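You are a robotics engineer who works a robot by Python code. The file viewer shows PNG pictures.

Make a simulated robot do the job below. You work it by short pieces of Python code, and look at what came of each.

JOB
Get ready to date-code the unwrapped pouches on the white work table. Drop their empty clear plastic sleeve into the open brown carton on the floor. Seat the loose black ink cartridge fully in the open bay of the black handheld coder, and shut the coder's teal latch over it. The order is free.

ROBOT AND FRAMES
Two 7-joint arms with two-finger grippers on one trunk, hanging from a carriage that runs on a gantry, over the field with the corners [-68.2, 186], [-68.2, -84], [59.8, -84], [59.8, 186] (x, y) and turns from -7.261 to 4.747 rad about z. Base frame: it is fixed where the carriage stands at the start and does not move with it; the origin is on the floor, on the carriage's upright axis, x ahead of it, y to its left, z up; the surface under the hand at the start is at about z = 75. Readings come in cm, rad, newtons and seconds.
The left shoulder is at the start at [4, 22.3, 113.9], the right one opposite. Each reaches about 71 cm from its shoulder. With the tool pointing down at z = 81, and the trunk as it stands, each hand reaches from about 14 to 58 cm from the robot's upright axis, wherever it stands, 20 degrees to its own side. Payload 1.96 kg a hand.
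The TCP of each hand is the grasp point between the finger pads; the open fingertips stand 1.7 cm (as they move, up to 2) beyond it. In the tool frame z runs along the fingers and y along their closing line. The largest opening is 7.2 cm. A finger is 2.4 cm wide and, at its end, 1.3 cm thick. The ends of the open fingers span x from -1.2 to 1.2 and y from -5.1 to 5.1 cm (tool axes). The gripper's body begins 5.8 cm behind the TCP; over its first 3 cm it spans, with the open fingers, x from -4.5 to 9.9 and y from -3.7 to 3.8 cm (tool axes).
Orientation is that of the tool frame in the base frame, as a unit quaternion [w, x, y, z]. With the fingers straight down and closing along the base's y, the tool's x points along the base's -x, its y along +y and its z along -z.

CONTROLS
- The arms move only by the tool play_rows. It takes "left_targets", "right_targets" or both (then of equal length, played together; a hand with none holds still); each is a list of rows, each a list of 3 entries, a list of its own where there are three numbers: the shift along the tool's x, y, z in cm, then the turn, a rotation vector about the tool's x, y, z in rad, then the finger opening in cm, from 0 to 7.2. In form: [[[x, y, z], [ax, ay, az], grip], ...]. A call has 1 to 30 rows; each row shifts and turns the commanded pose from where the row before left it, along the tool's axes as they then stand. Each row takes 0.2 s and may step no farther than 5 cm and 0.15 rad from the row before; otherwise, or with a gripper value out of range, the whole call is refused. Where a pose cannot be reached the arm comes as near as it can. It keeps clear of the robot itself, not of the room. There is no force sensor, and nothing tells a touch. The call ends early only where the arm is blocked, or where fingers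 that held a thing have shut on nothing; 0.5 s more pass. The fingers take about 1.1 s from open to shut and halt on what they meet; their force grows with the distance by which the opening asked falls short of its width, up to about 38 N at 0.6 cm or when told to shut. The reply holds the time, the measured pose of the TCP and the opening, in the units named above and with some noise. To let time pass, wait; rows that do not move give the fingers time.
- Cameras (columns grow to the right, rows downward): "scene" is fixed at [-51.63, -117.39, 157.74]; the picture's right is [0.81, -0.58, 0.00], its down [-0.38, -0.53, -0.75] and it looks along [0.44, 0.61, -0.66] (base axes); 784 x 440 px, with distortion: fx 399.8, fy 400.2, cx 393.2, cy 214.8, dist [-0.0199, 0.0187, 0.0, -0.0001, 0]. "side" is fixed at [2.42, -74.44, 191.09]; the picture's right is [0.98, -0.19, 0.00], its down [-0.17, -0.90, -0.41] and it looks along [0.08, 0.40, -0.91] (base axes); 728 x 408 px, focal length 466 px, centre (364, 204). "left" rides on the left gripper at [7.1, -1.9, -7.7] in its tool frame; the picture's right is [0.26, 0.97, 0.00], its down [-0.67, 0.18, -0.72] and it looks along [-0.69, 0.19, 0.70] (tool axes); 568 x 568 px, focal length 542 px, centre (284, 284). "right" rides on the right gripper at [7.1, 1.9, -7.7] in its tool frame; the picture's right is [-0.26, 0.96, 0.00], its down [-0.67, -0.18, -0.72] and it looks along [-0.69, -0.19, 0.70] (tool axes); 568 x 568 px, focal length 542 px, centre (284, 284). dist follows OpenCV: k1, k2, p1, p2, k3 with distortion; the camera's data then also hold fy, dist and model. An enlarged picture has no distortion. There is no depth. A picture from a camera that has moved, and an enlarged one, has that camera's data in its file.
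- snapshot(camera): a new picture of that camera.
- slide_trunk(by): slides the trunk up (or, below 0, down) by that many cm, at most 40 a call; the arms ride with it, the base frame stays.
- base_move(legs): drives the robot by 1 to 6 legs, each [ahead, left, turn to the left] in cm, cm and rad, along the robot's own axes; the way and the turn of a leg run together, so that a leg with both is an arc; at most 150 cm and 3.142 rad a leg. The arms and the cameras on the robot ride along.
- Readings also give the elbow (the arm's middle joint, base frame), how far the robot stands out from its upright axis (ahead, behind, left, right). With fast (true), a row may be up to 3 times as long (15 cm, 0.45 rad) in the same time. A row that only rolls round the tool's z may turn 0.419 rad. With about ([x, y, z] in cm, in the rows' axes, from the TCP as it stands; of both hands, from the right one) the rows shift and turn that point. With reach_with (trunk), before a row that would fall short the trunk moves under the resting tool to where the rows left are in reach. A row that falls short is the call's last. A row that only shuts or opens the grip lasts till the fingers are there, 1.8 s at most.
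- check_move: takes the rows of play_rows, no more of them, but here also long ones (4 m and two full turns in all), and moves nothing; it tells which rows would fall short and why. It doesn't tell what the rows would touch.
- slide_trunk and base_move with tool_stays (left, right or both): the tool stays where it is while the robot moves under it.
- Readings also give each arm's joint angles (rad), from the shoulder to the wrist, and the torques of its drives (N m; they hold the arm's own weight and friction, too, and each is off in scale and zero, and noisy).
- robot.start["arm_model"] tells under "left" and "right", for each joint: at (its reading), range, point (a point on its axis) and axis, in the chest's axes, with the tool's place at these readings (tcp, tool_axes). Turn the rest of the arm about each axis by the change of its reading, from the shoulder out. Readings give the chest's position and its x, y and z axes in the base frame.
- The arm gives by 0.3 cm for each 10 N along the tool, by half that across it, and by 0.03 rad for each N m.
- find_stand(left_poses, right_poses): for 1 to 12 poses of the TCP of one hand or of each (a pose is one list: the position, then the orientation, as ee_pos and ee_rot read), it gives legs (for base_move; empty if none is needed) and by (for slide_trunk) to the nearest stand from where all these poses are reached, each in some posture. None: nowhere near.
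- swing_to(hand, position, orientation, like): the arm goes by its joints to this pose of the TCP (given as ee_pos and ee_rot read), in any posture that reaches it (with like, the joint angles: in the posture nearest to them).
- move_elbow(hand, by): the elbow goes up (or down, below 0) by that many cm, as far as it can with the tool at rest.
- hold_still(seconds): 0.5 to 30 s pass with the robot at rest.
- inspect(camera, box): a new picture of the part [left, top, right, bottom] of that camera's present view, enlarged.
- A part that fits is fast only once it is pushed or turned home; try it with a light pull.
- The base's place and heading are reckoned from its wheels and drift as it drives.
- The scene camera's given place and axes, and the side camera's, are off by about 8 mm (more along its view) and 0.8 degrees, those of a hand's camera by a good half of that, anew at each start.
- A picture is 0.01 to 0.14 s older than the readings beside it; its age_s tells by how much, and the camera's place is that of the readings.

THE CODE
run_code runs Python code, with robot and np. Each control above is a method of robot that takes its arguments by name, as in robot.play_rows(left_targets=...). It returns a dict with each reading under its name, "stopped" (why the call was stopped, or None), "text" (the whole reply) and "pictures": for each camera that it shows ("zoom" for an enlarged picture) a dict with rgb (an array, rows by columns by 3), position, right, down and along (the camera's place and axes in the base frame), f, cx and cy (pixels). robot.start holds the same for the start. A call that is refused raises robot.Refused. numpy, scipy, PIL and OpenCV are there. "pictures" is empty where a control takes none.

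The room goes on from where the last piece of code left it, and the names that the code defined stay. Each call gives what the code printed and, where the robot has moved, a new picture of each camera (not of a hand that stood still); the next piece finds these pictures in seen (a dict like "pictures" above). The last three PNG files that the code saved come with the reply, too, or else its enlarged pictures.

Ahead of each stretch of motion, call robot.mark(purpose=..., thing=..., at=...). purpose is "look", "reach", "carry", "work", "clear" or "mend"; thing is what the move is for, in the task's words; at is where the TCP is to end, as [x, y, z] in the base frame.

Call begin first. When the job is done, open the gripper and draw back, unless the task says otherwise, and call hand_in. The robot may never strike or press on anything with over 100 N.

Request:
begin()

```text
The code runs in /workdir/runs/start0.
time_s: 0.0
left_ee_pos: [30.85, -3.79, 111.59]
left_ee_rot: [0.0, 0.001, 1.0, 0.001]
left_gripper_width: 7.21
left_joint angles: [2.613, -0.129, 1.178, 1.534, 1.012, -1.047, 0.194]
left_joint torques: [8.0, 7.29, 2.7, -4.67, 0.05, 0.13, 0.1]
left_elbow: [18.02, 16.41, 135.14]
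right_ee_pos: [24.09, -34.6, 107.87]
right_ee_rot: [0.0, 0.0, 1.0, 0.0]
right_gripper_width: 7.18
right_joint angles: [2.96, -0.321, -0.892, 2.327, -0.55, -0.874, -0.447]
right_joint torques: [5.54, -1.52, -1.73, -4.34, 0.02, -0.03, 0.02]
right_elbow: [10.27, -16.05, 138.71]
trunk travel left (down, up): [-46.2, 37.8]
robot x, y, heading: [0.03, 0.14, -0.002]
stands out: [35.4, 9.4, 28.0, 39.7]
chest position: [-0.06, -0.06, 113.98]
chest axes: [[1.0, 0.0, 0.0], [0.0, 1.0, 0.0], [0.0, 0.0, 1.0]]
at 0 s; pictures: scene, right, left, side
```

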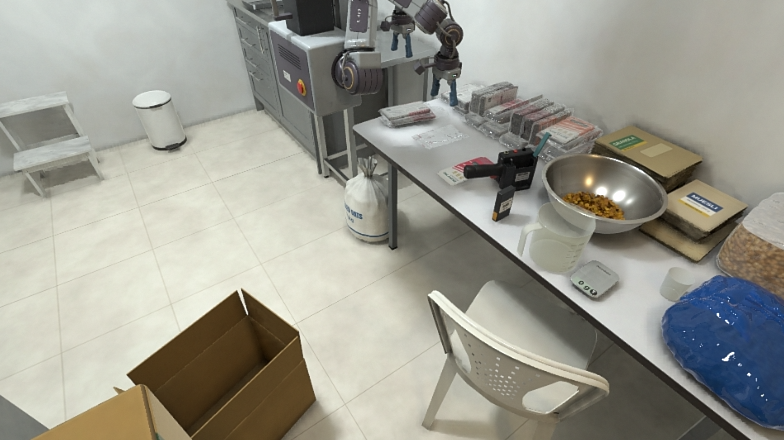

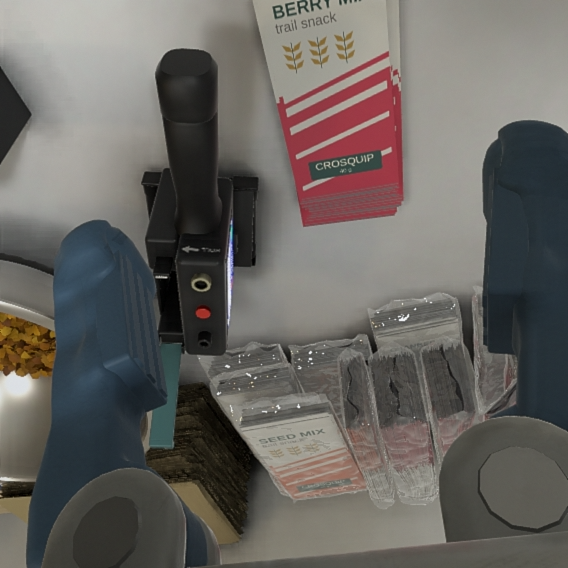

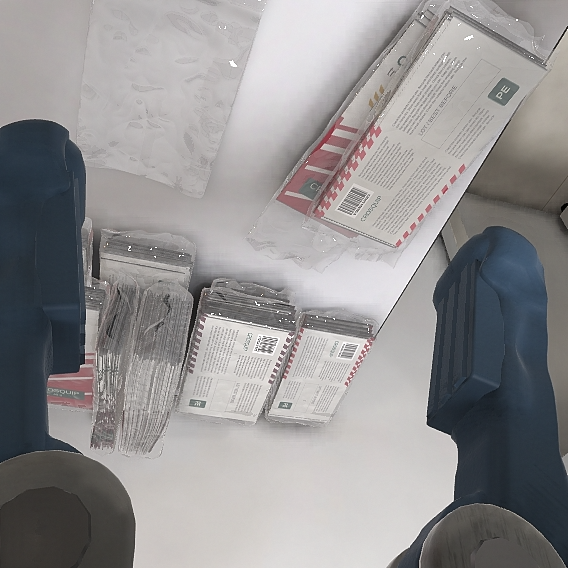

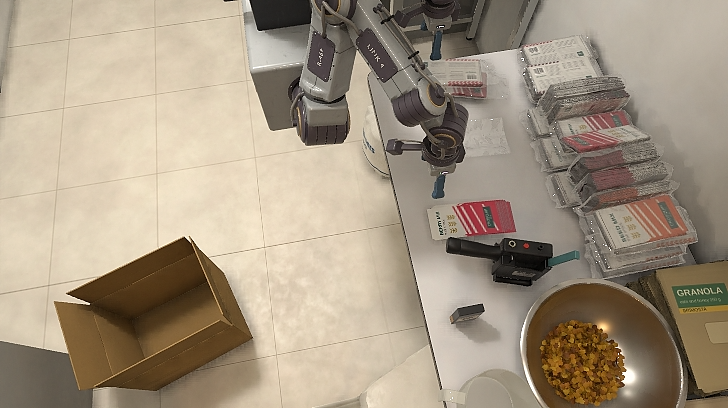

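```python
print(robot.start.keys())
print(robot.start['arm_model'])
for c,p in robot.start['pictures'].items():
    print(c,{k:v for k,v in p.items() if k!='rgb'})
from PIL import Image
def save(p,name):
    Image.fromarray(np.asarray(p['rgb']).astype(np.uint8)).save(name)
def insp(cam,box,name=None):
    r=robot.inspect(camera=cam,box=box)
    p=r['pictures']['zoom']
    if name: save(p,name)
    return p
z1=insp('side',[430,215,590,335],'z1.png')
z2=insp('scene',[450,125,570,230],'z2.png')
z3=insp('right',[100,150,300,460],'z3.png')
print({k:v for k,v in z1.items() if k!='rgb'}, z1['rgb'].shape)
```

```text
dict_keys(['stopped', 'text', 'time_s', 'left_ee_pos', 'left_ee_rot', 'left_gripper_width', 'left_joint angles', 'left_joint torques', 'left_elbow', 'right_ee_pos', 'right_ee_rot', 'right_gripper_width', 'right_joint angles', 'right_joint torques', 'right_elbow', 'trunk travel left (down, up)', 'robot x, y, heading', 'stands out', 'chest position', 'chest axes', 'pictures', 'arm_model'])
{'left': {'at': [2.61276, -0.1295, 1.1788, 1.53467, 1.01229, -1.04772, 0.19338], 'range': [[-1.15192, 2.96706], [-0.40143, 2.56563], [-2.56563, 2.56563], [0.03491, 2.51327], [-1.46608, 1.46608], [-2.00713, 2.00713], [-3.00197, 3.00197]], 'point': [[4.0, 15.79, 0.0], [4.0, 22.27, 0.0], [7.91, 21.26, 6.7], [17.78, 16.36, 21.49], [25.01, -2.69, 18.5], [30.91, -3.84, 15.03], [30.91, -3.84, 9.53]], 'axis': [[0.0, -1.0, 0.0], [-0.8634, 0.0, 0.5045], [-0.5003, 0.1292, -0.8562], [0.8228, 0.3789, -0.4236], [0.4902, -0.096, 0.8663], [-0.1922, -0.9814, 0.0], [0.0, 0.0, 1.0]], 'slides': [False, False, False, False, False, False, False], 'tcp': [30.91, -3.84, -2.27], 'tool_axes': [[-1.0, -0.0001, 0.0], [-0.0001, 1.0, 0.0], [0.0, 0.0, -1.0]]}, 'right': {'at': [2.96008, -0.32044, -0.89239, 2.32635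, -0.54995, -0.87441, -0.44663], 'range': [[-1.15192, 2.96706], [-0.40143, 2.56563], [-2.56563, 2.56563], [0.03491, 2.51327], [-1.46608, 1.46608], [-2.00713, 2.00713], [-3.00197, 3.00197]], 'point': [[4.0, -15.79, 0.0], [4.0, -22.27, 0.0], [5.34, -19.81, 7.3], [10.3, -16.11, 24.68], [19.33, -32.26, 15.65], [24.14, -34.56, 11.2], [24.14, -34.56, 5.7]], 'axis': [[0.0, -1.0, 0.0], [0.9836, 0.0, -0.1806], [0.1714, 0.315, 0.9335], [0.7301, 0.5956, -0.335], [-0.5783, 0.2774, -0.7672], [-0.4322, -0.9018, -0.0002], [0.0002, 0.0002, -1.0]], 'slides': [False, False, False, False, False, False, False], 'tcp': [24.14, -34.56, -6.1], 'tool_axes': [[-1.0, 0.0003, -0.0002], [0.0003, 1.0, 0.0002], [0.0002, 0.0002, -1.0]]}}
scene {'position': array([ -51.63, -117.39,  157.74]), 'right': array([ 0.8132, -0.5819,  0.    ]), 'down': array([-0.382 , -0.5339, -0.7543]), 'along': array([ 0.439 ,  0.6134, -0.6565]), 'f': 399.8, 'cx': 393.2, 'cy': 214.8, 'fy': 400.2, 'dist': array([-0.0199,  0.0187,  0.    , -0.0001,  0.    ]), 'model': 'radial', 'age_s': 0.036}
right {'position': array([ 16.92, -32.48, 115.76]), 'right': array([ 0.2605,  0.9655, -0.0016]), 'down': array([ 0.6747, -0.1809,  0.7155]), 'along': array([ 0.6905, -0.1875, -0.6986]), 'f': 541.8, 'cx': 284.0, 'cy': 284.0, 'age_s': 0.029}
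left {'position': array([ 23.73,  -5.73, 119.46]), 'right': array([-2.643e-01,  9.645e-01,  1.000e-04]), 'down': array([0.6737, 0.1845, 0.7156]), 'along': array([ 0.6902,  0.1892, -0.6985]), 'f': 541.8, 'cx': 284.0, 'cy': 284.0, 'age_s': 0.018}
side {'position': array([  2.42, -74.44, 191.09]), 'right': array([ 0.9817, -0.1903,  0.    ]), 'down': array([-0.1737, -0.8965, -0.4076]), 'along': array([ 0.0775,  0.4001, -0.9132]), 'f': 466.4, 'cx': 364.0, 'cy': 204.0, 'age_s': 0.099}
{'position': array([  2.42, -74.44, 191.09]), 'right': array([ 0.9817, -0.1903,  0.    ]), 'down': array([-0.1737, -0.8965, -0.4076]), 'along': array([ 0.0775,  0.4001, -0.9132]), 'f': 1585.8, 'cx': -132.4, 'cy': -37.4, 'age_s': 0.099} (408, 728, 3)
at 0 s; pictures: z1.png, z2.png, z3.png
```

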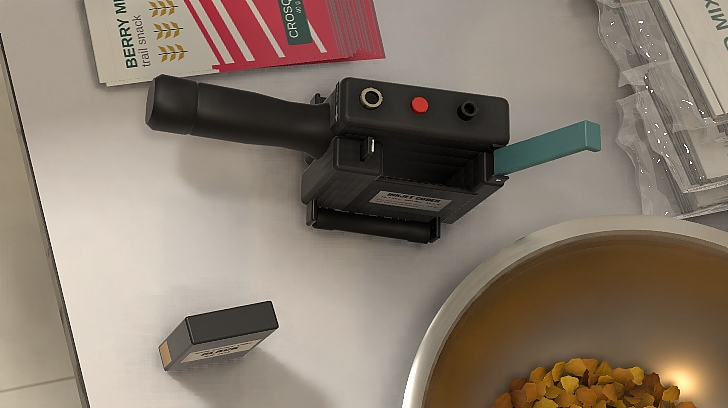

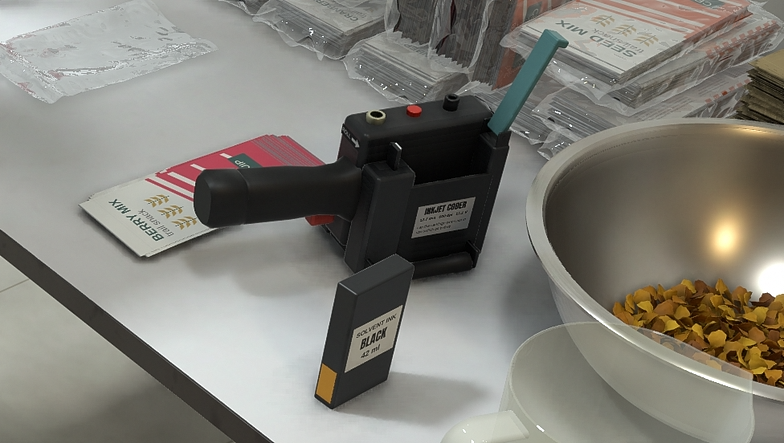

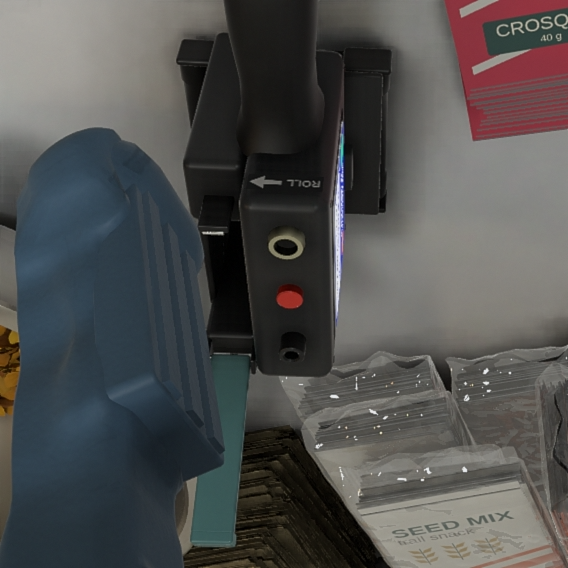

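```python
z1=insp('side',[485,232,585,292],'z1.png')
z2=insp('scene',[490,130,560,195],'z2.png')
z3=insp('scene',[480,180,530,228],'z3.png')
for z in (z1,z2,z3): print({k:v for k,v in z.items() if k in('f','cx','cy')}, z['rgb'].shape)
```

```text
{'f': 3171.5, 'cx': -798.8, 'cy': -190.4} (408, 728, 3)
{'f': 2717.7, 'cx': -506.2, 'cy': 577.9} (443, 784, 3)
{'f': 3694.0, 'cx': -642.7, 'cy': 321.5} (443, 784, 3)
at 0 s; pictures: z1.png, z2.png, z3.png
```

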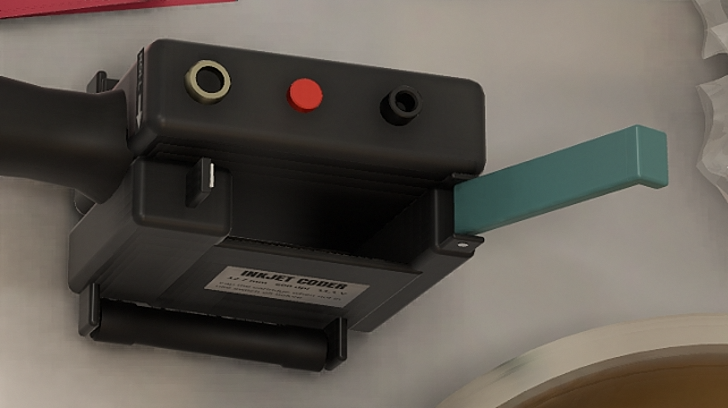

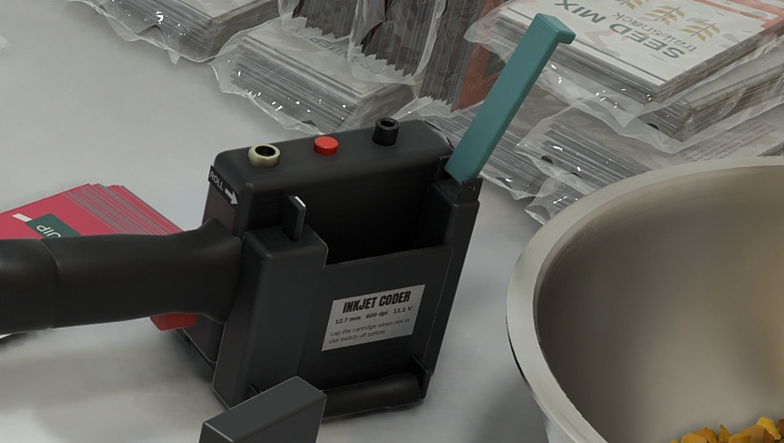

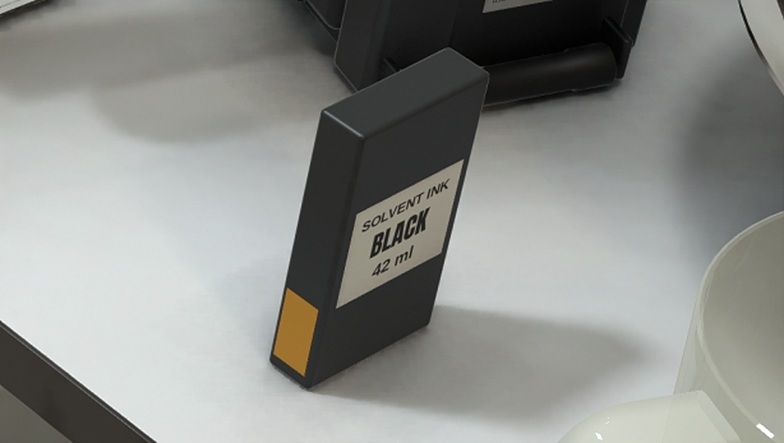

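```python
import cv2
from scipy.spatial.transform import Rotation as R
from scipy.optimize import least_squares
np.set_printoptions(precision=3,suppress=True)
def ray(p,u,v):
    x=(u-p['cx'])/p['f']; y=(v-p['cy'])/p.get('fy',p['f'])
    if 'dist' in p and p['dist'] is not None:
        K=np.array([[p['f'],0,p['cx']],[0,p.get('fy',p['f']),p['cy']],[0,0,1.]])
        x,y=cv2.undistortPoints(np.array([[[u,v]]],float),K,np.array(p['dist']))[0,0]
    d=np.array(p['right'])*x+np.array(p['down'])*y+np.array(p['along'])
    return np.array(p['position'],float),d/np.linalg.norm(d)
def onz(p,u,v,z):
    o,d=ray(p,u,v); return o+d*(z-o[2])/d[2]
def tri(*obs):
    A=np.zeros((3,3));b=np.zeros(3);rs=[]
    for p,u,v in obs:
        o,d=ray(p,u,v);M=np.eye(3)-np.outer(d,d);A+=M;b+=M@o;rs.append((o,M))
    X=np.linalg.solve(A,b)
    return X,np.array([np.linalg.norm(M@(X-o)) for o,M in rs])
def proj(p,X):
    d=np.array(X)-p['position'];z=d@p['along']
    return np.array([p['cx']+p['f']*(d@p['right'])/z,p['cy']+p.get('fy',p['f'])*(d@p['down'])/z]).T
sideC,sceneC,sceneK=z1,z2,z3
rightC=insp('right',[100,150,300,460])
for n,a,b,c in [('red',(306,93),(326,142),(289.5,298)),('ring',(208,79),(264,151),(286.5,247)),('sock',(405,101),(387,124),(292,353)),('catch',(211,175),(297,202),(213,232))]:
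    print(n,tri((sideC,*a),(sceneC,*b)),tri((sideC,*a),(sceneC,*b),(rightC,*c)))
sideK=insp('side',[435,292,505,332],'z1.png')
sideS=insp('side',[420,95,560,175],'z2.png')
sceneS=insp('scene',[395,110,485,160],'z3.png')
```

```text
red (array([ 47.533, -47.264,  86.423]), array([0.982, 0.982])) (array([ 47.304, -47.442,  86.652]), array([1.011, 0.966, 0.123]))
ring (array([ 44.308, -46.158,  86.538]), array([0.984, 0.984])) (array([ 44.1  , -46.33 ,  86.764]), array([1.012, 0.969, 0.109]))
sock (array([ 50.621, -48.312,  86.851]), array([0.988, 0.988])) (array([ 50.398, -48.487,  87.111]), array([1.024, 0.964, 0.093]))
catch (array([ 43.703, -49.176,  85.41 ]), array([0.919, 0.919])) (array([ 43.365, -49.441,  85.794]), array([0.973, 0.899, 0.166]))
at 0 s; pictures: z1.png, z2.png, z3.png
```

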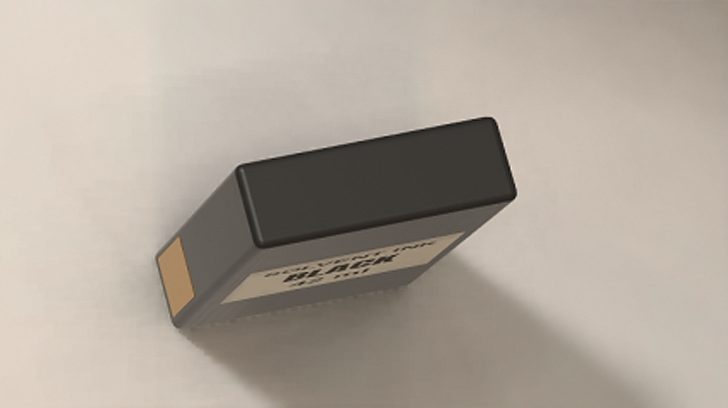

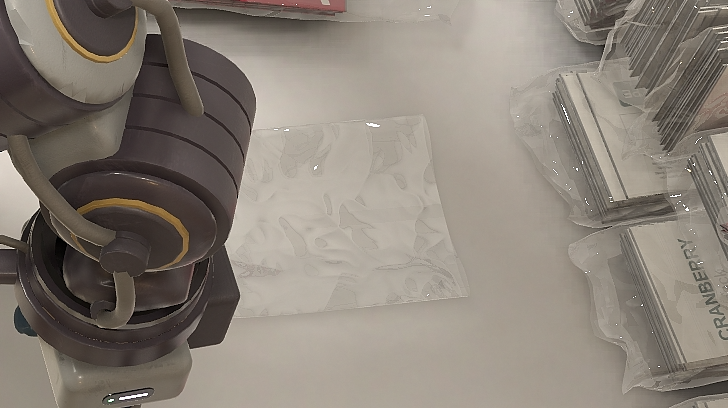

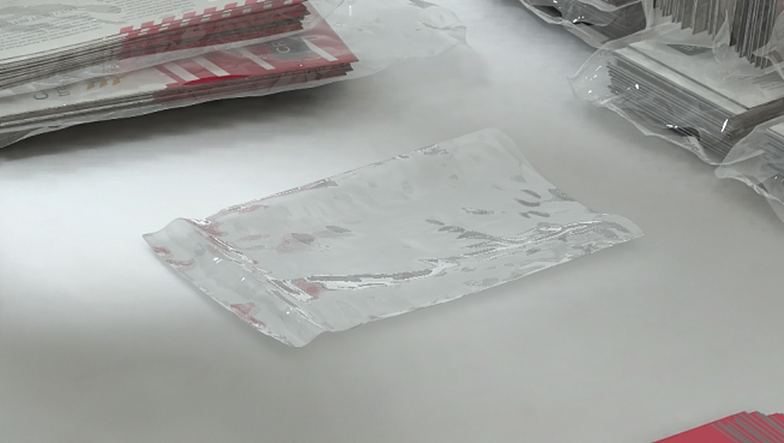

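```python
leftS=insp('left',[60,0,280,220],'z1.png')
sceneS2=insp('scene',[408,120,470,154],'z2.png')
sideB=insp('side',[30,225,290,400],'z3.png')
```

```text
at 0 s; pictures: z1.png, z2.png, z3.png
```

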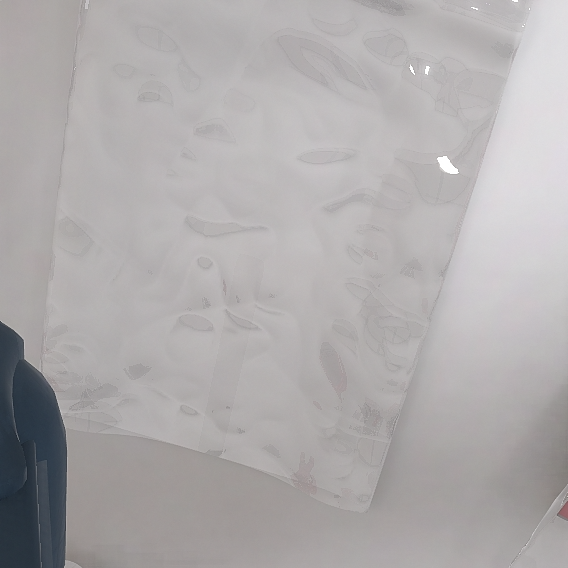

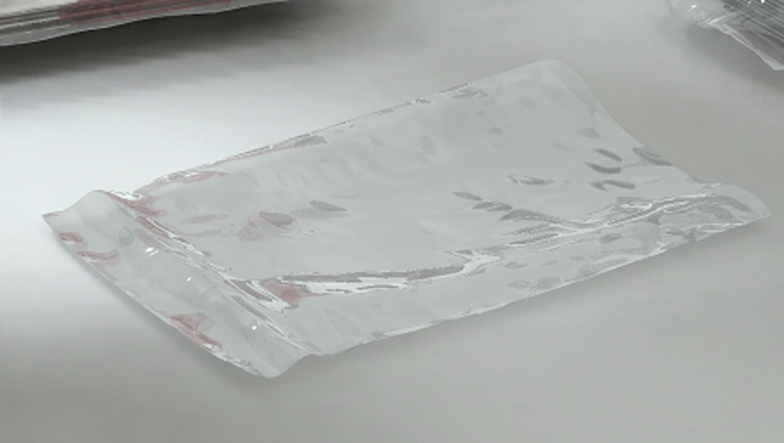

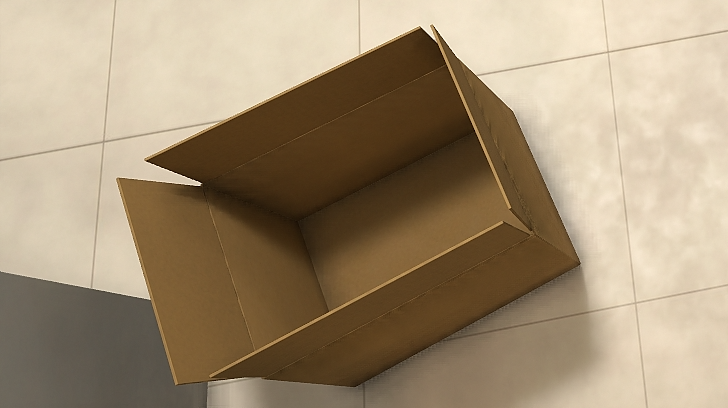

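```python
sceneF=insp('scene',[370,20,480,115],'z1.png')
sideF=insp('side',[380,120,500,210],'z2.png')
sideF2=insp('side',[390,0,500,105],'z3.png')
```

```text
at 0 s; pictures: z1.png, z2.png, z3.png
```

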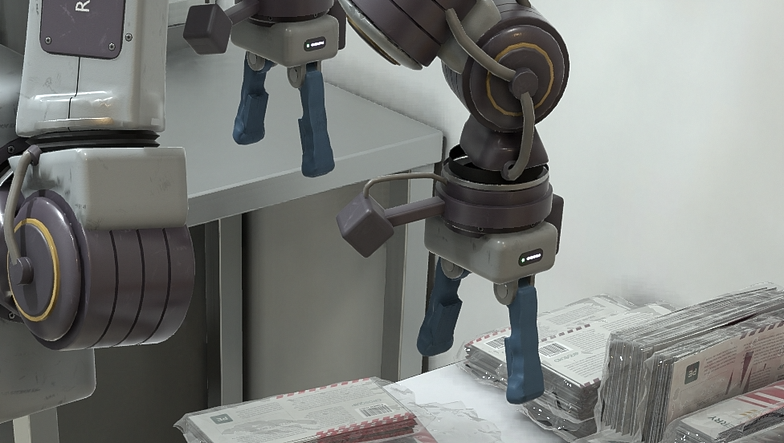

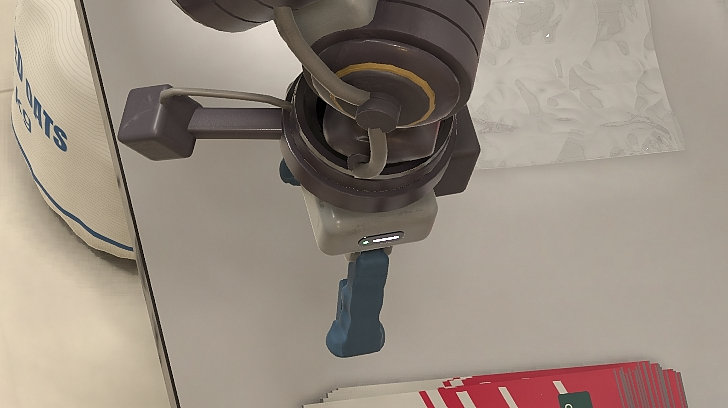

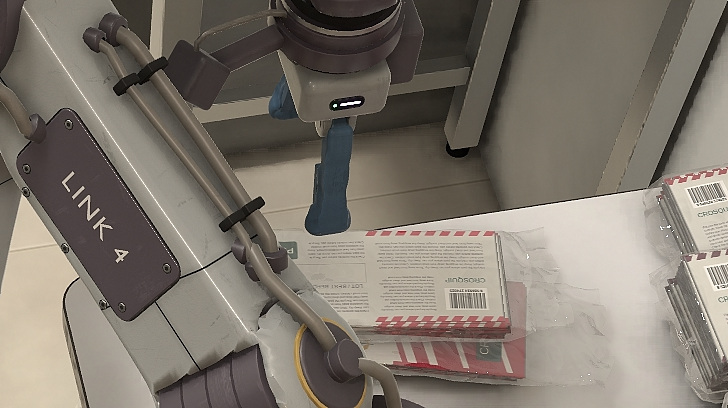

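```python
sideP=insp('side',[420,190,530,250],'z1.png')
sceneP=insp('scene',[432,150,502,190],'z2.png')
rightP=insp('right',[220,0,460,240],'z3.png')
```

```text
at 0 s; pictures: z1.png, z2.png, z3.png
```

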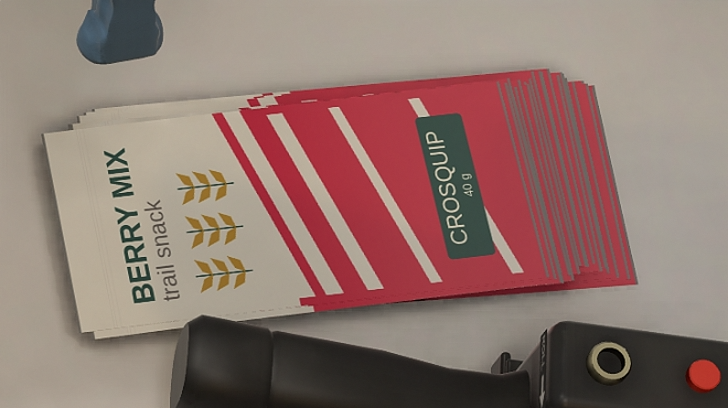

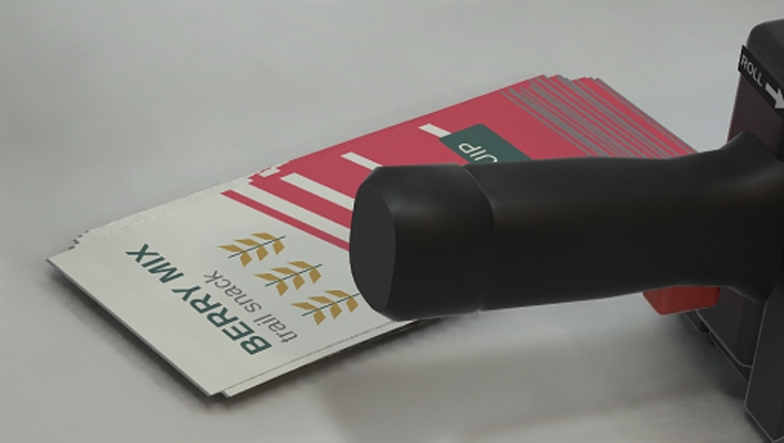

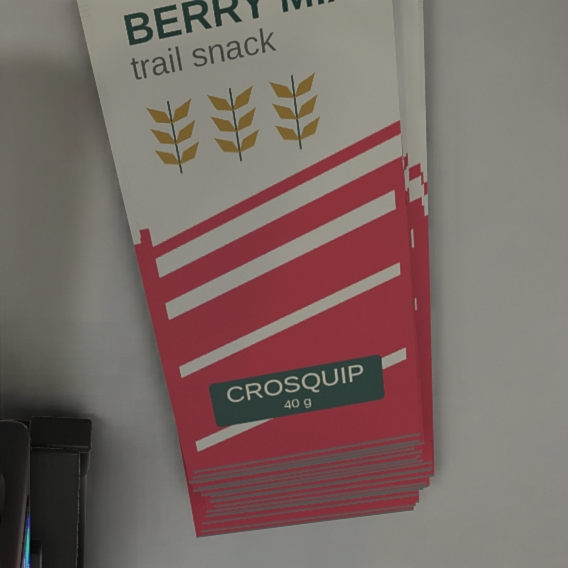

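```python
leftW=insp('left',[270,0,560,290],'z1.png')
sceneW=insp('scene',[370,92,445,135],'z2.png')
sceneB=insp('scene',[90,280,340,440],'z3.png')
```

```text
at 0 s; pictures: z1.png, z2.png, z3.png
```

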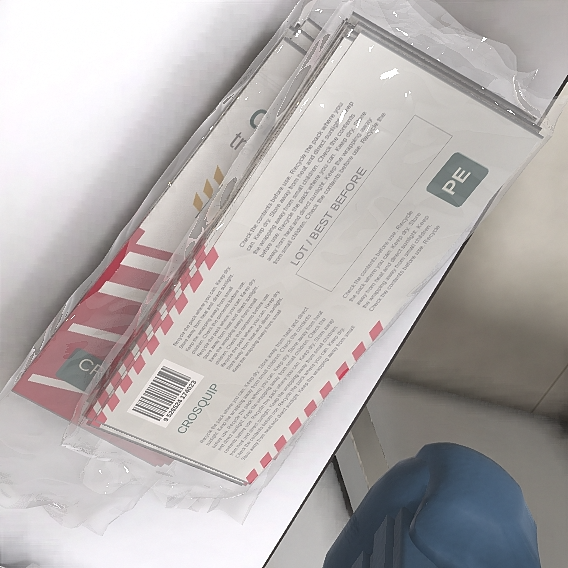

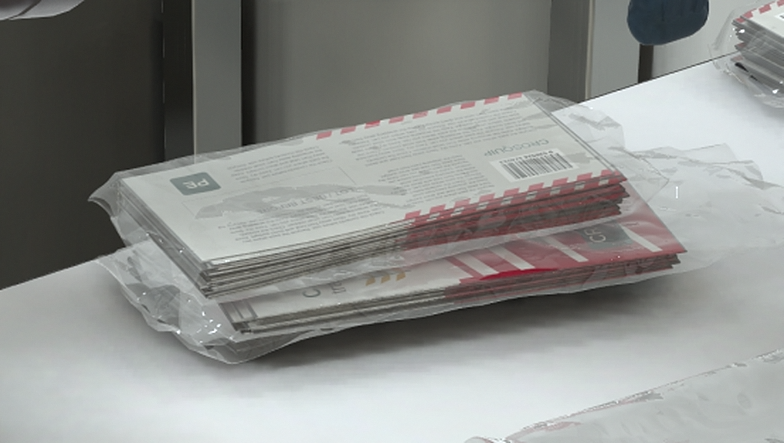

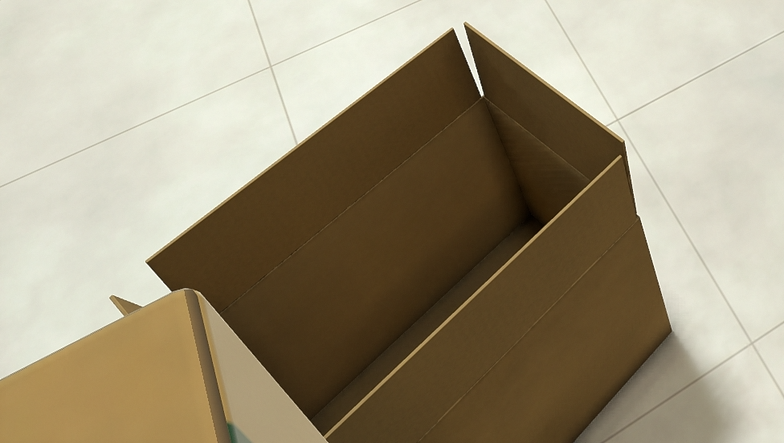

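```python
def qR(q): return R.from_quat([q[1],q[2],q[3],q[0]])
def Rq(r):
    q=r.as_quat(); return [q[3],q[0],q[1],q[2]]
S=robot.start
for p in (sideC,sideK,sideS,sideB,sideF,sideF2,sideP): p['cam']='side'
for p in (sceneC,sceneK,sceneS,sceneS2,sceneF,sceneP,sceneW,sceneB): p['cam']='scene'
for p in (rightC,rightP): p['cam']='right'
for p in (leftS,leftW): p['cam']='left'
for c in S['pictures']: S['pictures'][c]['cam']=c
obs={
'red':[(sideC,306,93),(sceneC,326,142),(rightC,289.5,298)],
'ring':[(sideC,208,79),(sceneC,264,151),(rightC,286.5,247)],
'sock':[(sideC,405,101),(sceneC,387,124),(rightC,292,353)],
'w3b':[(sideP,233,183),(sceneP,286,236),(rightP,301,149)],
'w3t':[(sideP,177,188),(sceneP,228,257),(rightP,292,75)],
'w1t':[(sideP,196,276),(sceneP,299,316),(rightP,169,101)],
'pc1':[(sideP,42,133),(sceneP,48,259)],
'pc2':[(sideP,81,333),(sceneP,211,395)],
's4':[(sideP,414,99),(sceneP,424,126),(rightP,406,354)],
's3':[(sideP,335,108),(sceneP,347,155),(rightP,400,268)],
'PE':[(leftW,458,179),(sceneW,196,184)],
'bar':[(leftW,162,393),(sceneW,533,164),(sideF2,468,300)],
'slv':[(leftS,366,512),(sideS,423,115)],
'fa1':[(sideB,420,27),(sceneB,452,29)],
'fa2':[(sideB,146,159),(sceneB,147,262)],
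'fb1':[(sideB,433,26),(sceneB,465,23)],
'fb2':[(sideB,509,208),(sceneB,624,142)],
'fc1':[(sideB,503,222),(sceneB,619,157)],
'fd':[(sideB,117,178),(sceneB,111,296)],
'bc':[(sideB,580,263),(sceneB,672,331)],
't1':[(sideB,635,303),(sceneB,752,344)],
't2':[(sideB,608,52),(sceneB,617,121)],
'ledR':[(sceneF,522,261),(sideF,366,241)],
'ledL':[(sceneF,308,46),(sideF2,335,105)],
'k1':[(sideK,237,167),(sceneK,323,110)],
'k2':[(sideK,258,248),(sceneK,362,139)],
'k3':[(sideK,517,197),(sceneK,489,71)],
'k4':[(sideK,494,117),(sceneK,448,47)],
'kb2':[(sideK,176,328),(sceneK,307,388)],
'kb1':[(sideK,155,260),(sceneK,270,361)],
'g1':[(sideK,179,236),(sceneK,287,288)],
'g2':[(sideK,195,294),(sceneK,319,309)],
}
cams=['side','scene','left','right']
CAL={c:np.zeros(6) for c in cams}
def corr(p,cal=None):
    cal=CAL if cal is None else cal
    e=cal[p['cam']]
    M=np.array([p['right'],p['down'],p['along']]).T
    M2=M@R.from_rotvec(e[3:]).as_matrix()
    q=dict(p);q['position']=np.array(p['position'])+M@e[:3];q['right'],q['down'],q['along']=M2.T
    return q
RP=np.array(S['right_ee_pos']);LP=np.array(S['left_ee_pos'])
known=[(sceneF,524,398,RP+[0,-4.4,-1.6]),(sceneF,433,349,RP+[0,4.4,-1.6]),(sceneF,317,172,LP+[0,-4.4,-1.6]),(sceneF,248,140,LP+[0,4.4,-1.6]),(sideF,355,346,RP+[0,-4.4,-1.0]),(sideF2,328,226,LP+[0,-4.4,-1.0])]
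names=list(obs)
def fun(x):
    cal={c:x[6*i:6*i+6] for i,c in enumerate(cams)}
    P=dict(zip(names,x[24:].reshape(-1,3)))
    r=[]
    for c in cams:
        k=1 if c in('side','scene') else .55
        r+=list(cal[c][:3]/(k*np.array([.5,.5,.9])))+list(cal[c][3:]/(k*.009))
    for n in names:
        for p,u,v in obs[n]:
            r+=list((proj(corr(p,cal),P[n])-[u,v])/2.0)
    for p,u,v,X in known[:4]: r+=list((proj(corr(p,cal),X)-[u,v])/5.0)
    for p,u,v,X in known[4:]: r+=list((proj(corr(p,cal),X)-[u,v])/np.array([5.0,25]))
    r+=list(((P['ledR']-RP)-(P['ledL']-LP))/.15)
    for n in('bc','t1','t2'): r.append(P[n][2]/.2)
    for n in('kb1','kb2'): r.append((P[n][2]-75.1)/.7)
    return np.array(r)
x0=np.r_[np.zeros(24),np.concatenate([tri(*obs[n])[0] for n in names])]
sol=least_squares(fun,x0,loss='soft_l1')
for i,c in enumerate(cams): CAL[c]=sol.x[6*i:6*i+6]; print(c,CAL[c][:3],np.degrees(CAL[c][3:]))
def T(*o): return tri(*[(corr(p),u,v) for p,u,v in o])
for n in names: print(n,*T(*obs[n]))
for p,u,v,X in known: print(proj(corr(p),X)-[u,v])
```

```text
side [ 0.072 -0.028  0.   ] [-0.363 -0.141 -0.262]
scene [-0.012  0.155 -0.06 ] [ 0.314 -0.667 -0.283]
left [-0.014 -0.324  0.748] [ 0.221 -0.033 -0.005]
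right [-0.154 -0.032  0.415] [-0.053 -0.181  0.202]
red [ 46.119 -47.248  87.596] [0.001 0.007 0.006]
ring [ 42.978 -46.158  87.7  ] [0.042 0.029 0.068]
sock [ 49.156 -48.272  88.046] [0.006 0.011 0.008]
w3b [ 35.084 -32.85   75.685] [0.027 0.041 0.023]
w3t [ 32.787 -32.669  75.695] [0.023 0.018 0.006]
w1t [ 32.55  -36.424  75.653] [0.022 0.044 0.023]
pc1 [ 28.052 -29.29   75.599] [0.042 0.042]
pc2 [ 27.505 -37.91   75.596] [0.012 0.012]
s4 [ 43.323 -30.604  75.62 ] [0.015 0.006 0.014]
s3 [ 40.038 -30.378  75.573] [0.009 0.031 0.037]
PE [38.079 15.437 79.413] [0.055 0.055]
bar [50.3    7.854 79.909] [0.064 0.119 0.057]
slv [56.611 -5.027 75.96 ] [0.023 0.023]
fa1 [-46.356 -12.269  45.726] [0.012 0.012]
fa2 [-83.243 -24.49   45.729] [0.004 0.004]
fb1 [-44.606 -12.411  45.779] [0.107 0.107]
fb2 [-35.462 -40.248  45.95 ] [0.107 0.107]
fc1 [-36.597 -41.722  45.662] [0.1 0.1]
fd [-86.918 -26.391  45.665] [0.003 0.003]
bc [-36.238 -40.957  -0.042] [0.093 0.093]
t1 [-27.769 -49.172   0.022] [0.05 0.05]
t2 [-27.863  -3.944  -0.403] [0.005 0.005]
ledR [ 23.594 -38.085 114.894] [0.008 0.008]
ledL [ 30.308  -7.433 118.754] [0.025 0.025]
k1 [ 26.926 -58.077  85.773] [0.027 0.027]
k2 [ 26.903 -59.833  85.723] [0.006 0.006]
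k3 [ 32.732 -59.824  85.878] [0.024 0.024]
k4 [ 32.789 -58.034  85.736] [0.006 0.006]
kb2 [ 26.915 -59.827  75.159] [0.016 0.016]
kb1 [ 26.82  -58.192  75.236] [0.013 0.013]
g1 [ 26.843 -58.224  78.474] [0.001 0.001]
g2 [ 26.866 -59.609  78.52 ] [0.022 0.022]
[0.965 2.634]
[1.85  2.492]
[0.673 2.898]
[0.3   1.471]
[-0.473 -3.985]
[-1.002 -3.164]
at 0 s; pictures: none, as the robot has not moved
```

```python
def bright(p,name,g=0.5,scale=1.6,crop=None,grid=True):
    a=(np.asarray(p['rgb'])/255.)**g*255
    im=a.astype(np.uint8)
    x0=y0=0
    if crop: x0,y0,x1,y1=crop; im=im[y0:y1,x0:x1]
    im=cv2.resize(im,None,fx=scale,fy=scale,interpolation=cv2.INTER_CUBIC)
    Image.fromarray(im).save(name)
def avg(cam,box,n=4):
    ps=[robot.inspect(camera=cam,box=box)['pictures']['zoom'] for i in range(n)]
    p=dict(ps[0]);p['rgb']=np.mean([q['rgb'] for q in ps],0);p['cam']=cam
    for k in('position','right','down','along'): p[k]=np.mean([q[k] for q in ps],0)
    return p
sideC2=avg('side',[485,232,585,292]); bright(sideC2,'z1.png',.5,2)
sceneC2=avg('scene',[490,130,560,195]); bright(sceneC2,'z2.png',.5,2)
rightC2=avg('right',[130,230,250,370]); bright(rightC2,'z3.png',.45,2)
```

```text
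at 0 s; pictures: z1.png, z2.png, z3.png
```

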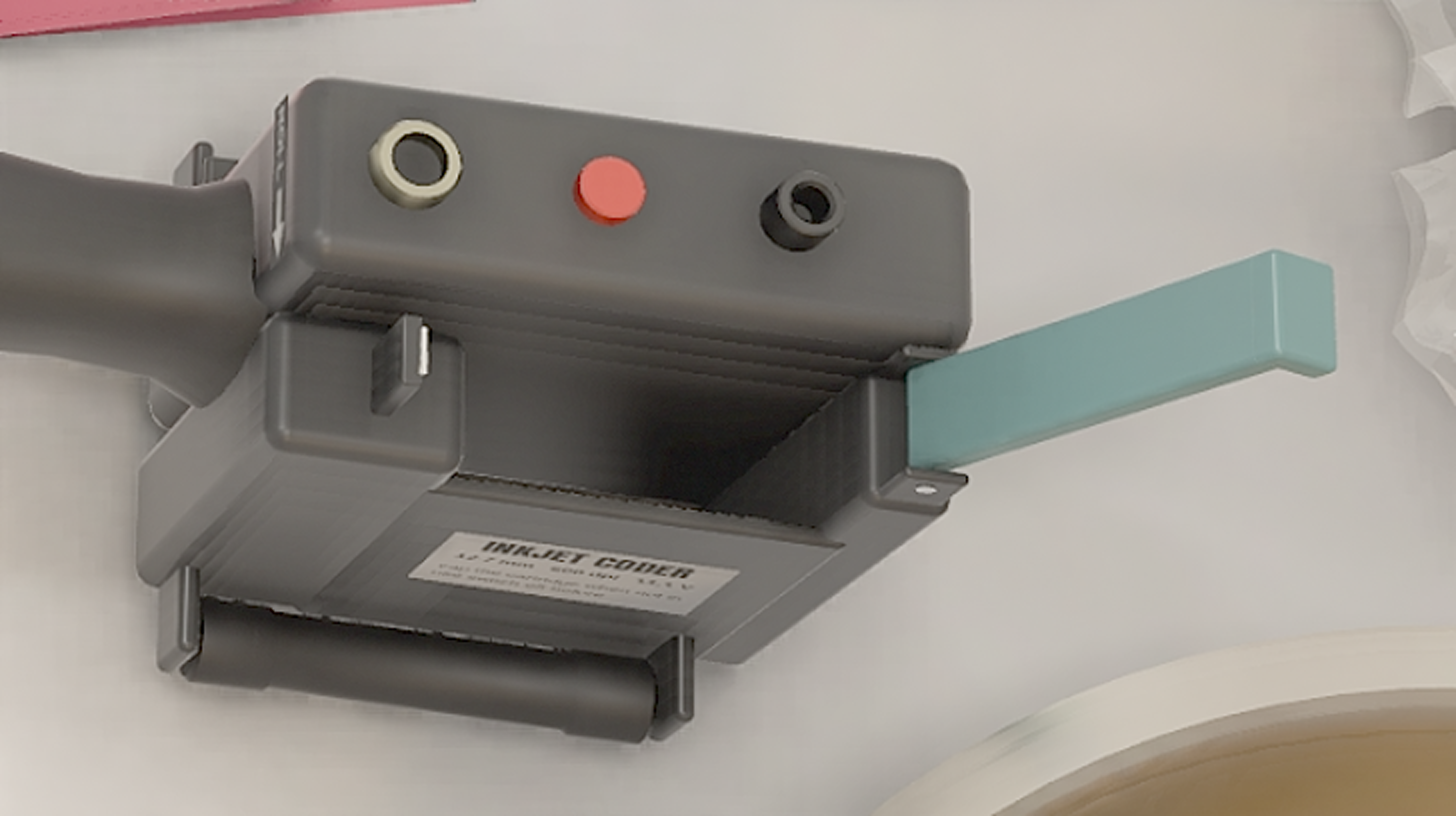

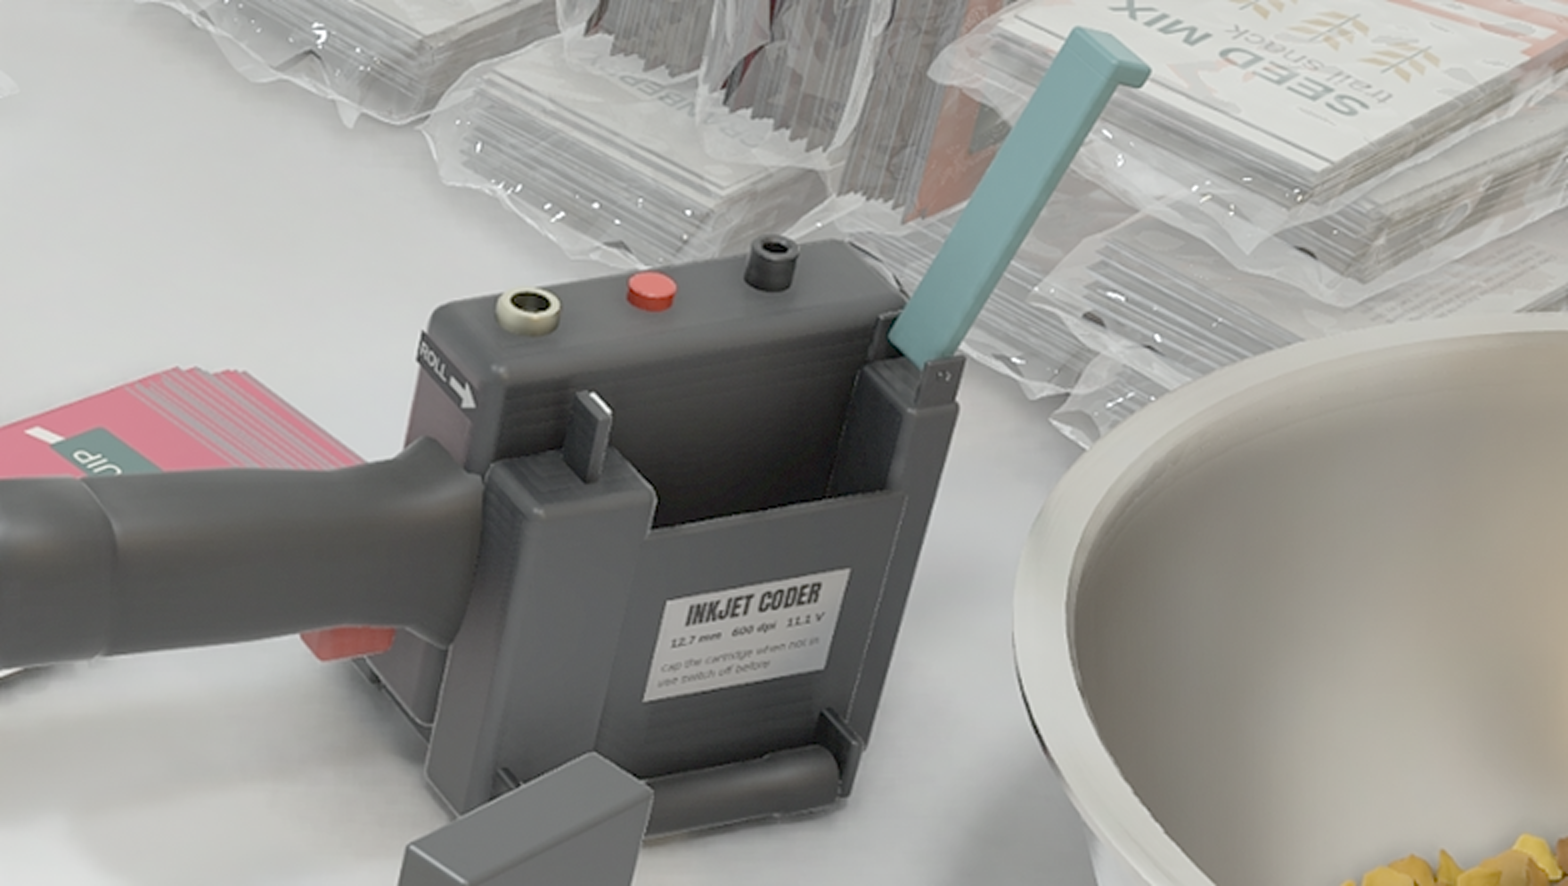

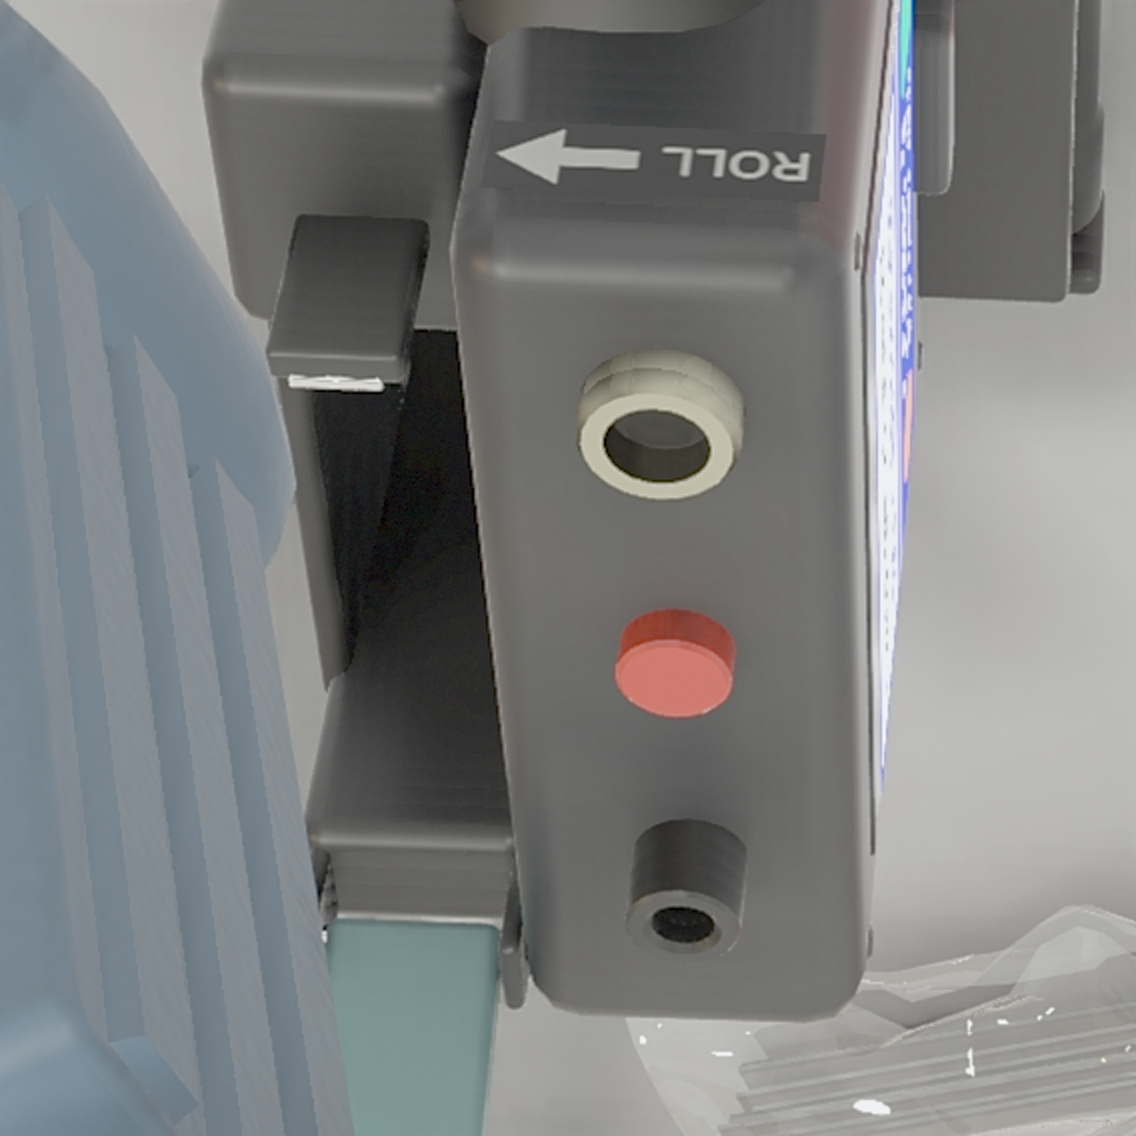

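```python
def h(p,u,v,s=2): return (p,u/s,v/s)
A,B,C=sideC2,sceneC2,rightC2
F={
'ring':[h(A,420,159),h(B,530,301),h(C,657,445)],
'red':[h(A,612,188),h(B,652,285),h(C,674,680)],
'sock':[h(A,811,204),h(B,775,248),h(C,684,924)],
'wall_near_out':[h(A,428,491),h(B,648,540)],
'wall_far_out':[h(A,843,546),h(B,907,495)],
'catch_white':[h(A,425,350),h(B,599,404),h(C,336,382)],
'pin':[h(A,926,490),h(B,944,376)],
'lab_tl':[h(A,456,531),h(B,667,601)],
'lab_tr':[h(A,740,571),h(B,850,568)],
'lab_bl':[h(A,407,577),h(B,643,702)],
'lab_br':[h(A,686,615),h(B,824,668)],
'tip_in_L':[h(A,1274,251),h(B,1078,28)],
'tip_in_R':[h(A,1279,364),h(B,1117,62)],
'tip_out_R':[h(A,1336,371),h(B,1151,68)],
'tip_out_L':[h(A,1333,265),h(B,1111,35)],
'latch_base_L':[h(A,908,371),h(B,889,338),h(C,499,925)],
'latch_base_R':[h(A,910,468),h(B,922,368),h(C,332,919)],
'nearblk_corner':[h(A,277,440),h(B,534,512),h(C,222,88)],
'farblk_corner':[h(A,873,494),h(B,909,411),h(C,318,838)],
'body_corner':[h(A,322,242),h(B,498,370),h(C,480,266)],
}
PF={n:T(*o) for n,o in F.items()}
d=PF['sock'][0]-PF['ring'][0]; print(np.degrees(np.arctan2(d[1],d[0])))
d=PF['wall_far_out'][0]-PF['wall_near_out'][0]; print(np.degrees(np.arctan2(d[1],d[0])))
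d=PF['farblk_corner'][0]-PF['nearblk_corner'][0]; print(np.degrees(np.arctan2(d[1],d[0])))
th=np.radians(-18.7)
Rc=R.from_rotvec([0,0,th]);O=np.r_[PF['red'][0][:2],0]
def toC(X): return Rc.inv().apply(np.array(X)-O)
def frC(X): return Rc.apply(np.array(X,float))+O
for n,(X,e) in PF.items(): print(n,X,toC(X),e)
```

```text
-18.95425624309646
-18.011383637746622
-18.397543511758887
ring [ 43.011 -46.189  87.711] [-3.3    0.025 87.711] [0.022 0.013 0.033]
red [ 46.129 -47.27   87.616] [ 0.     0.    87.616] [0.031 0.035 0.063]
sock [ 49.169 -48.304  88.088] [ 3.211 -0.004 88.088] [0.028 0.022 0.048]
wall_near_out [ 42.925 -50.98   83.486] [-1.845 -4.541 83.486] [0.063 0.063]
wall_far_out [ 49.744 -53.197  83.35 ] [ 5.325 -4.455 83.35 ] [0.012 0.012]
catch_white [ 42.418 -49.233  86.646] [-2.886 -3.049 86.646] [0.007 0.053 0.049]
pin [ 50.007 -53.169  86.639] [ 5.565 -4.343 86.639] [0.001 0.001]
lab_tl [ 43.903 -51.292  81.483] [-0.819 -4.523 81.483] [0.007 0.007]
lab_tr [ 48.608 -52.926  81.502] [ 4.161 -4.562 81.502] [0.008 0.008]
lab_bl [ 43.892 -51.312  78.474] [-0.822 -4.545 78.474] [0.002 0.002]
lab_br [ 48.639 -52.928  78.488] [ 4.192 -4.554 78.488] [0.001 0.001]
tip_in_L [ 53.275 -52.072  94.439] [ 8.309 -2.257 94.439] [0.037 0.037]
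tip_in_R [ 52.549 -53.83   94.581] [ 8.184 -4.155 94.581] [0.042 0.042]
tip_out_R [ 53.622 -54.038  94.172] [ 9.267 -4.008 94.172] [0.019 0.019]
tip_out_L [ 54.301 -52.357  94.053] [ 9.372 -2.198 94.053] [0.008 0.008]
latch_base_L [ 50.518 -51.1    86.5  ] [ 5.386 -2.22  86.5  ] [0.036 0.038 0.054]
latch_base_R [ 49.847 -52.697  86.66 ] [ 5.262 -3.948 86.66 ] [0.059 0.05  0.015]
nearblk_corner [ 40.197 -49.763  84.708] [-4.819 -4.263 84.708] [0.089 0.085 0.13 ]
farblk_corner [ 49.509 -52.861  85.718] [ 4.995 -4.211 85.718] [0.018 0.062 0.059]
body_corner [ 41.114 -47.159  87.005] [-4.786 -1.502 87.005] [0.036 0.065 0.046]
at 0 s; pictures: none, as the robot has not moved
```

```python
def onplaneC(p,u,v,ax,val):
    o,d=ray(corr(p),u,v);o=toC(o);d=Rc.inv().apply(d);return o+d*(val-o[ax])/d[ax]
print('cam in C',toC(corr(C)['position']),toC(corr(A)['position']),toC(corr(B)['position']))
for n,(p,u,v),ax,val in [
 ('body -y edge near',h(C,455,270),2,86.8),('body -y edge far',h(C,528,960),2,86.8),
 ('body +y edge near',h(C,862,290),2,86.8),('body +y far',h(C,868,960),2,86.8),
 ('nearblk inner edge',h(C,435,331),2,84.8),('wall inner top near',h(C,311,400),2,83.4),('wall outer top near',h(C,282,400),2,83.4),
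 ('wall inner far',h(C,347,672),2,83.4),('wall outer far',h(C,326,684),2,83.4),
 ('nearblk inner edge A',h(A,464,410),2,84.7),('wall inner A',h(A,458,476),2,83.4),('wall inner A far',h(A,815,527),2,83.4),
 ('far inner top A',h(A,866,380),2,85.7),('far inner corner A',h(A,790,435),1,-2.0),('far inner corner A2',h(A,705,508),1,-2.0),
 ('far inner corner B',h(B,862,372),1,-2.0),('far inner corner B2',h(B,830,495),1,-2.0),
 ('nearblk top B',h(B,656,495),1,-4.3),('wall top in B',h(B,657,528),2,83.4),('wall top in B2',h(B,887,490),2,83.4),
 ('catch base',h(C,298,215),2,84.8),('catch base2',h(C,428,221),2,84.8),('catch top',h(C,271,360),2,86.65),('catch top2',h(C,408,378),2,86.65),
 ('ring base',h(B,529,335),1,-0.35),('sock base',h(B,768,291),1,-0.3)]:
    print(n,onplaneC(p,u,v,ax,val))
def box_edges(lo,hi):
    E=[]
    for a in range(3):
        b,c=[i for i in range(3) if i!=a]
        for vb in(lo[b],hi[b]):
            for vc in(lo[c],hi[c]):
                p=np.zeros(3);q=np.zeros(3);p[b]=q[b]=vb;p[c]=q[c]=vc;p[a]=lo[a];q[a]=hi[a];E.append((p,q))
    return E
def overlay(p,edges,name,g=.5,s=2,cp=None):
    im=cv2.resize(((np.asarray(p['rgb'])/255.)**g*255).astype(np.uint8),None,fx=s,fy=s,interpolation=cv2.INTER_CUBIC)
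    q=corr(p) if cp is None else cp
    for e in edges:
        a,b=e[:2];col=e[2] if len(e)>2 else (0,255,0)
        cv2.line(im,tuple(int(round(t)) for t in proj(q,a)*s),tuple(int(round(t)) for t in proj(q,b)*s),col,1,cv2.LINE_AA)
    Image.fromarray(im).save(name)
E=[(frC(a),frC(b)) for a,b in box_edges([-1.45,-4.15,75.3],[4.8,-2.0,83.4])]
overlay(A,E,'z1.png');overlay(B,E,'z2.png');overlay(C,E,'z3.png')
```

```text
cam in C [-32.125   4.508 115.448] [-32.623 -39.714 191.101] [-70.171 -97.898 157.662]
body -y edge near [-4.471 -1.805 86.8  ]
body -y edge far [ 5.668 -1.884 86.8  ]
body +y edge near [-4.438  1.843 86.8  ]
body +y far [ 5.451  1.727 86.8  ]
nearblk inner edge [-1.704 -2.509 84.8  ]
wall inner top near [ 0.768 -4.2   83.4  ]
wall outer top near [ 0.786 -4.5   83.4  ]
wall inner far [ 5.048 -4.263 83.4  ]
wall outer far [ 5.265 -4.516 83.4  ]
nearblk inner edge A [-1.644 -3.356 84.7  ]
wall inner A [-1.357 -4.133 83.4  ]
wall inner A far [ 4.818 -4.189 83.4  ]
far inner top A [ 4.919 -2.192 85.7  ]
far inner corner A [ 4.974 -2.    81.741]
far inner corner A2 [ 5.029 -2.    77.011]
far inner corner B [ 5.058 -2.    85.412]
far inner corner B2 [ 5.055 -2.    81.825]
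nearblk top B [-1.663 -4.3   84.579]
wall top in B [-1.247 -4.068 83.4  ]
wall top in B2 [ 4.935 -4.193 83.4  ]
catch base [-3.177 -3.674 84.8  ]
catch base2 [-3.172 -2.448 84.8  ]
catch top [-3.074 -3.629 86.65 ]
catch top2 [-2.913 -2.389 86.65 ]
ring base [-3.393 -0.35  86.985]
sock base [ 3.086 -0.3   87.048]
at 0 s; pictures: z1.png, z2.png, z3.png
```

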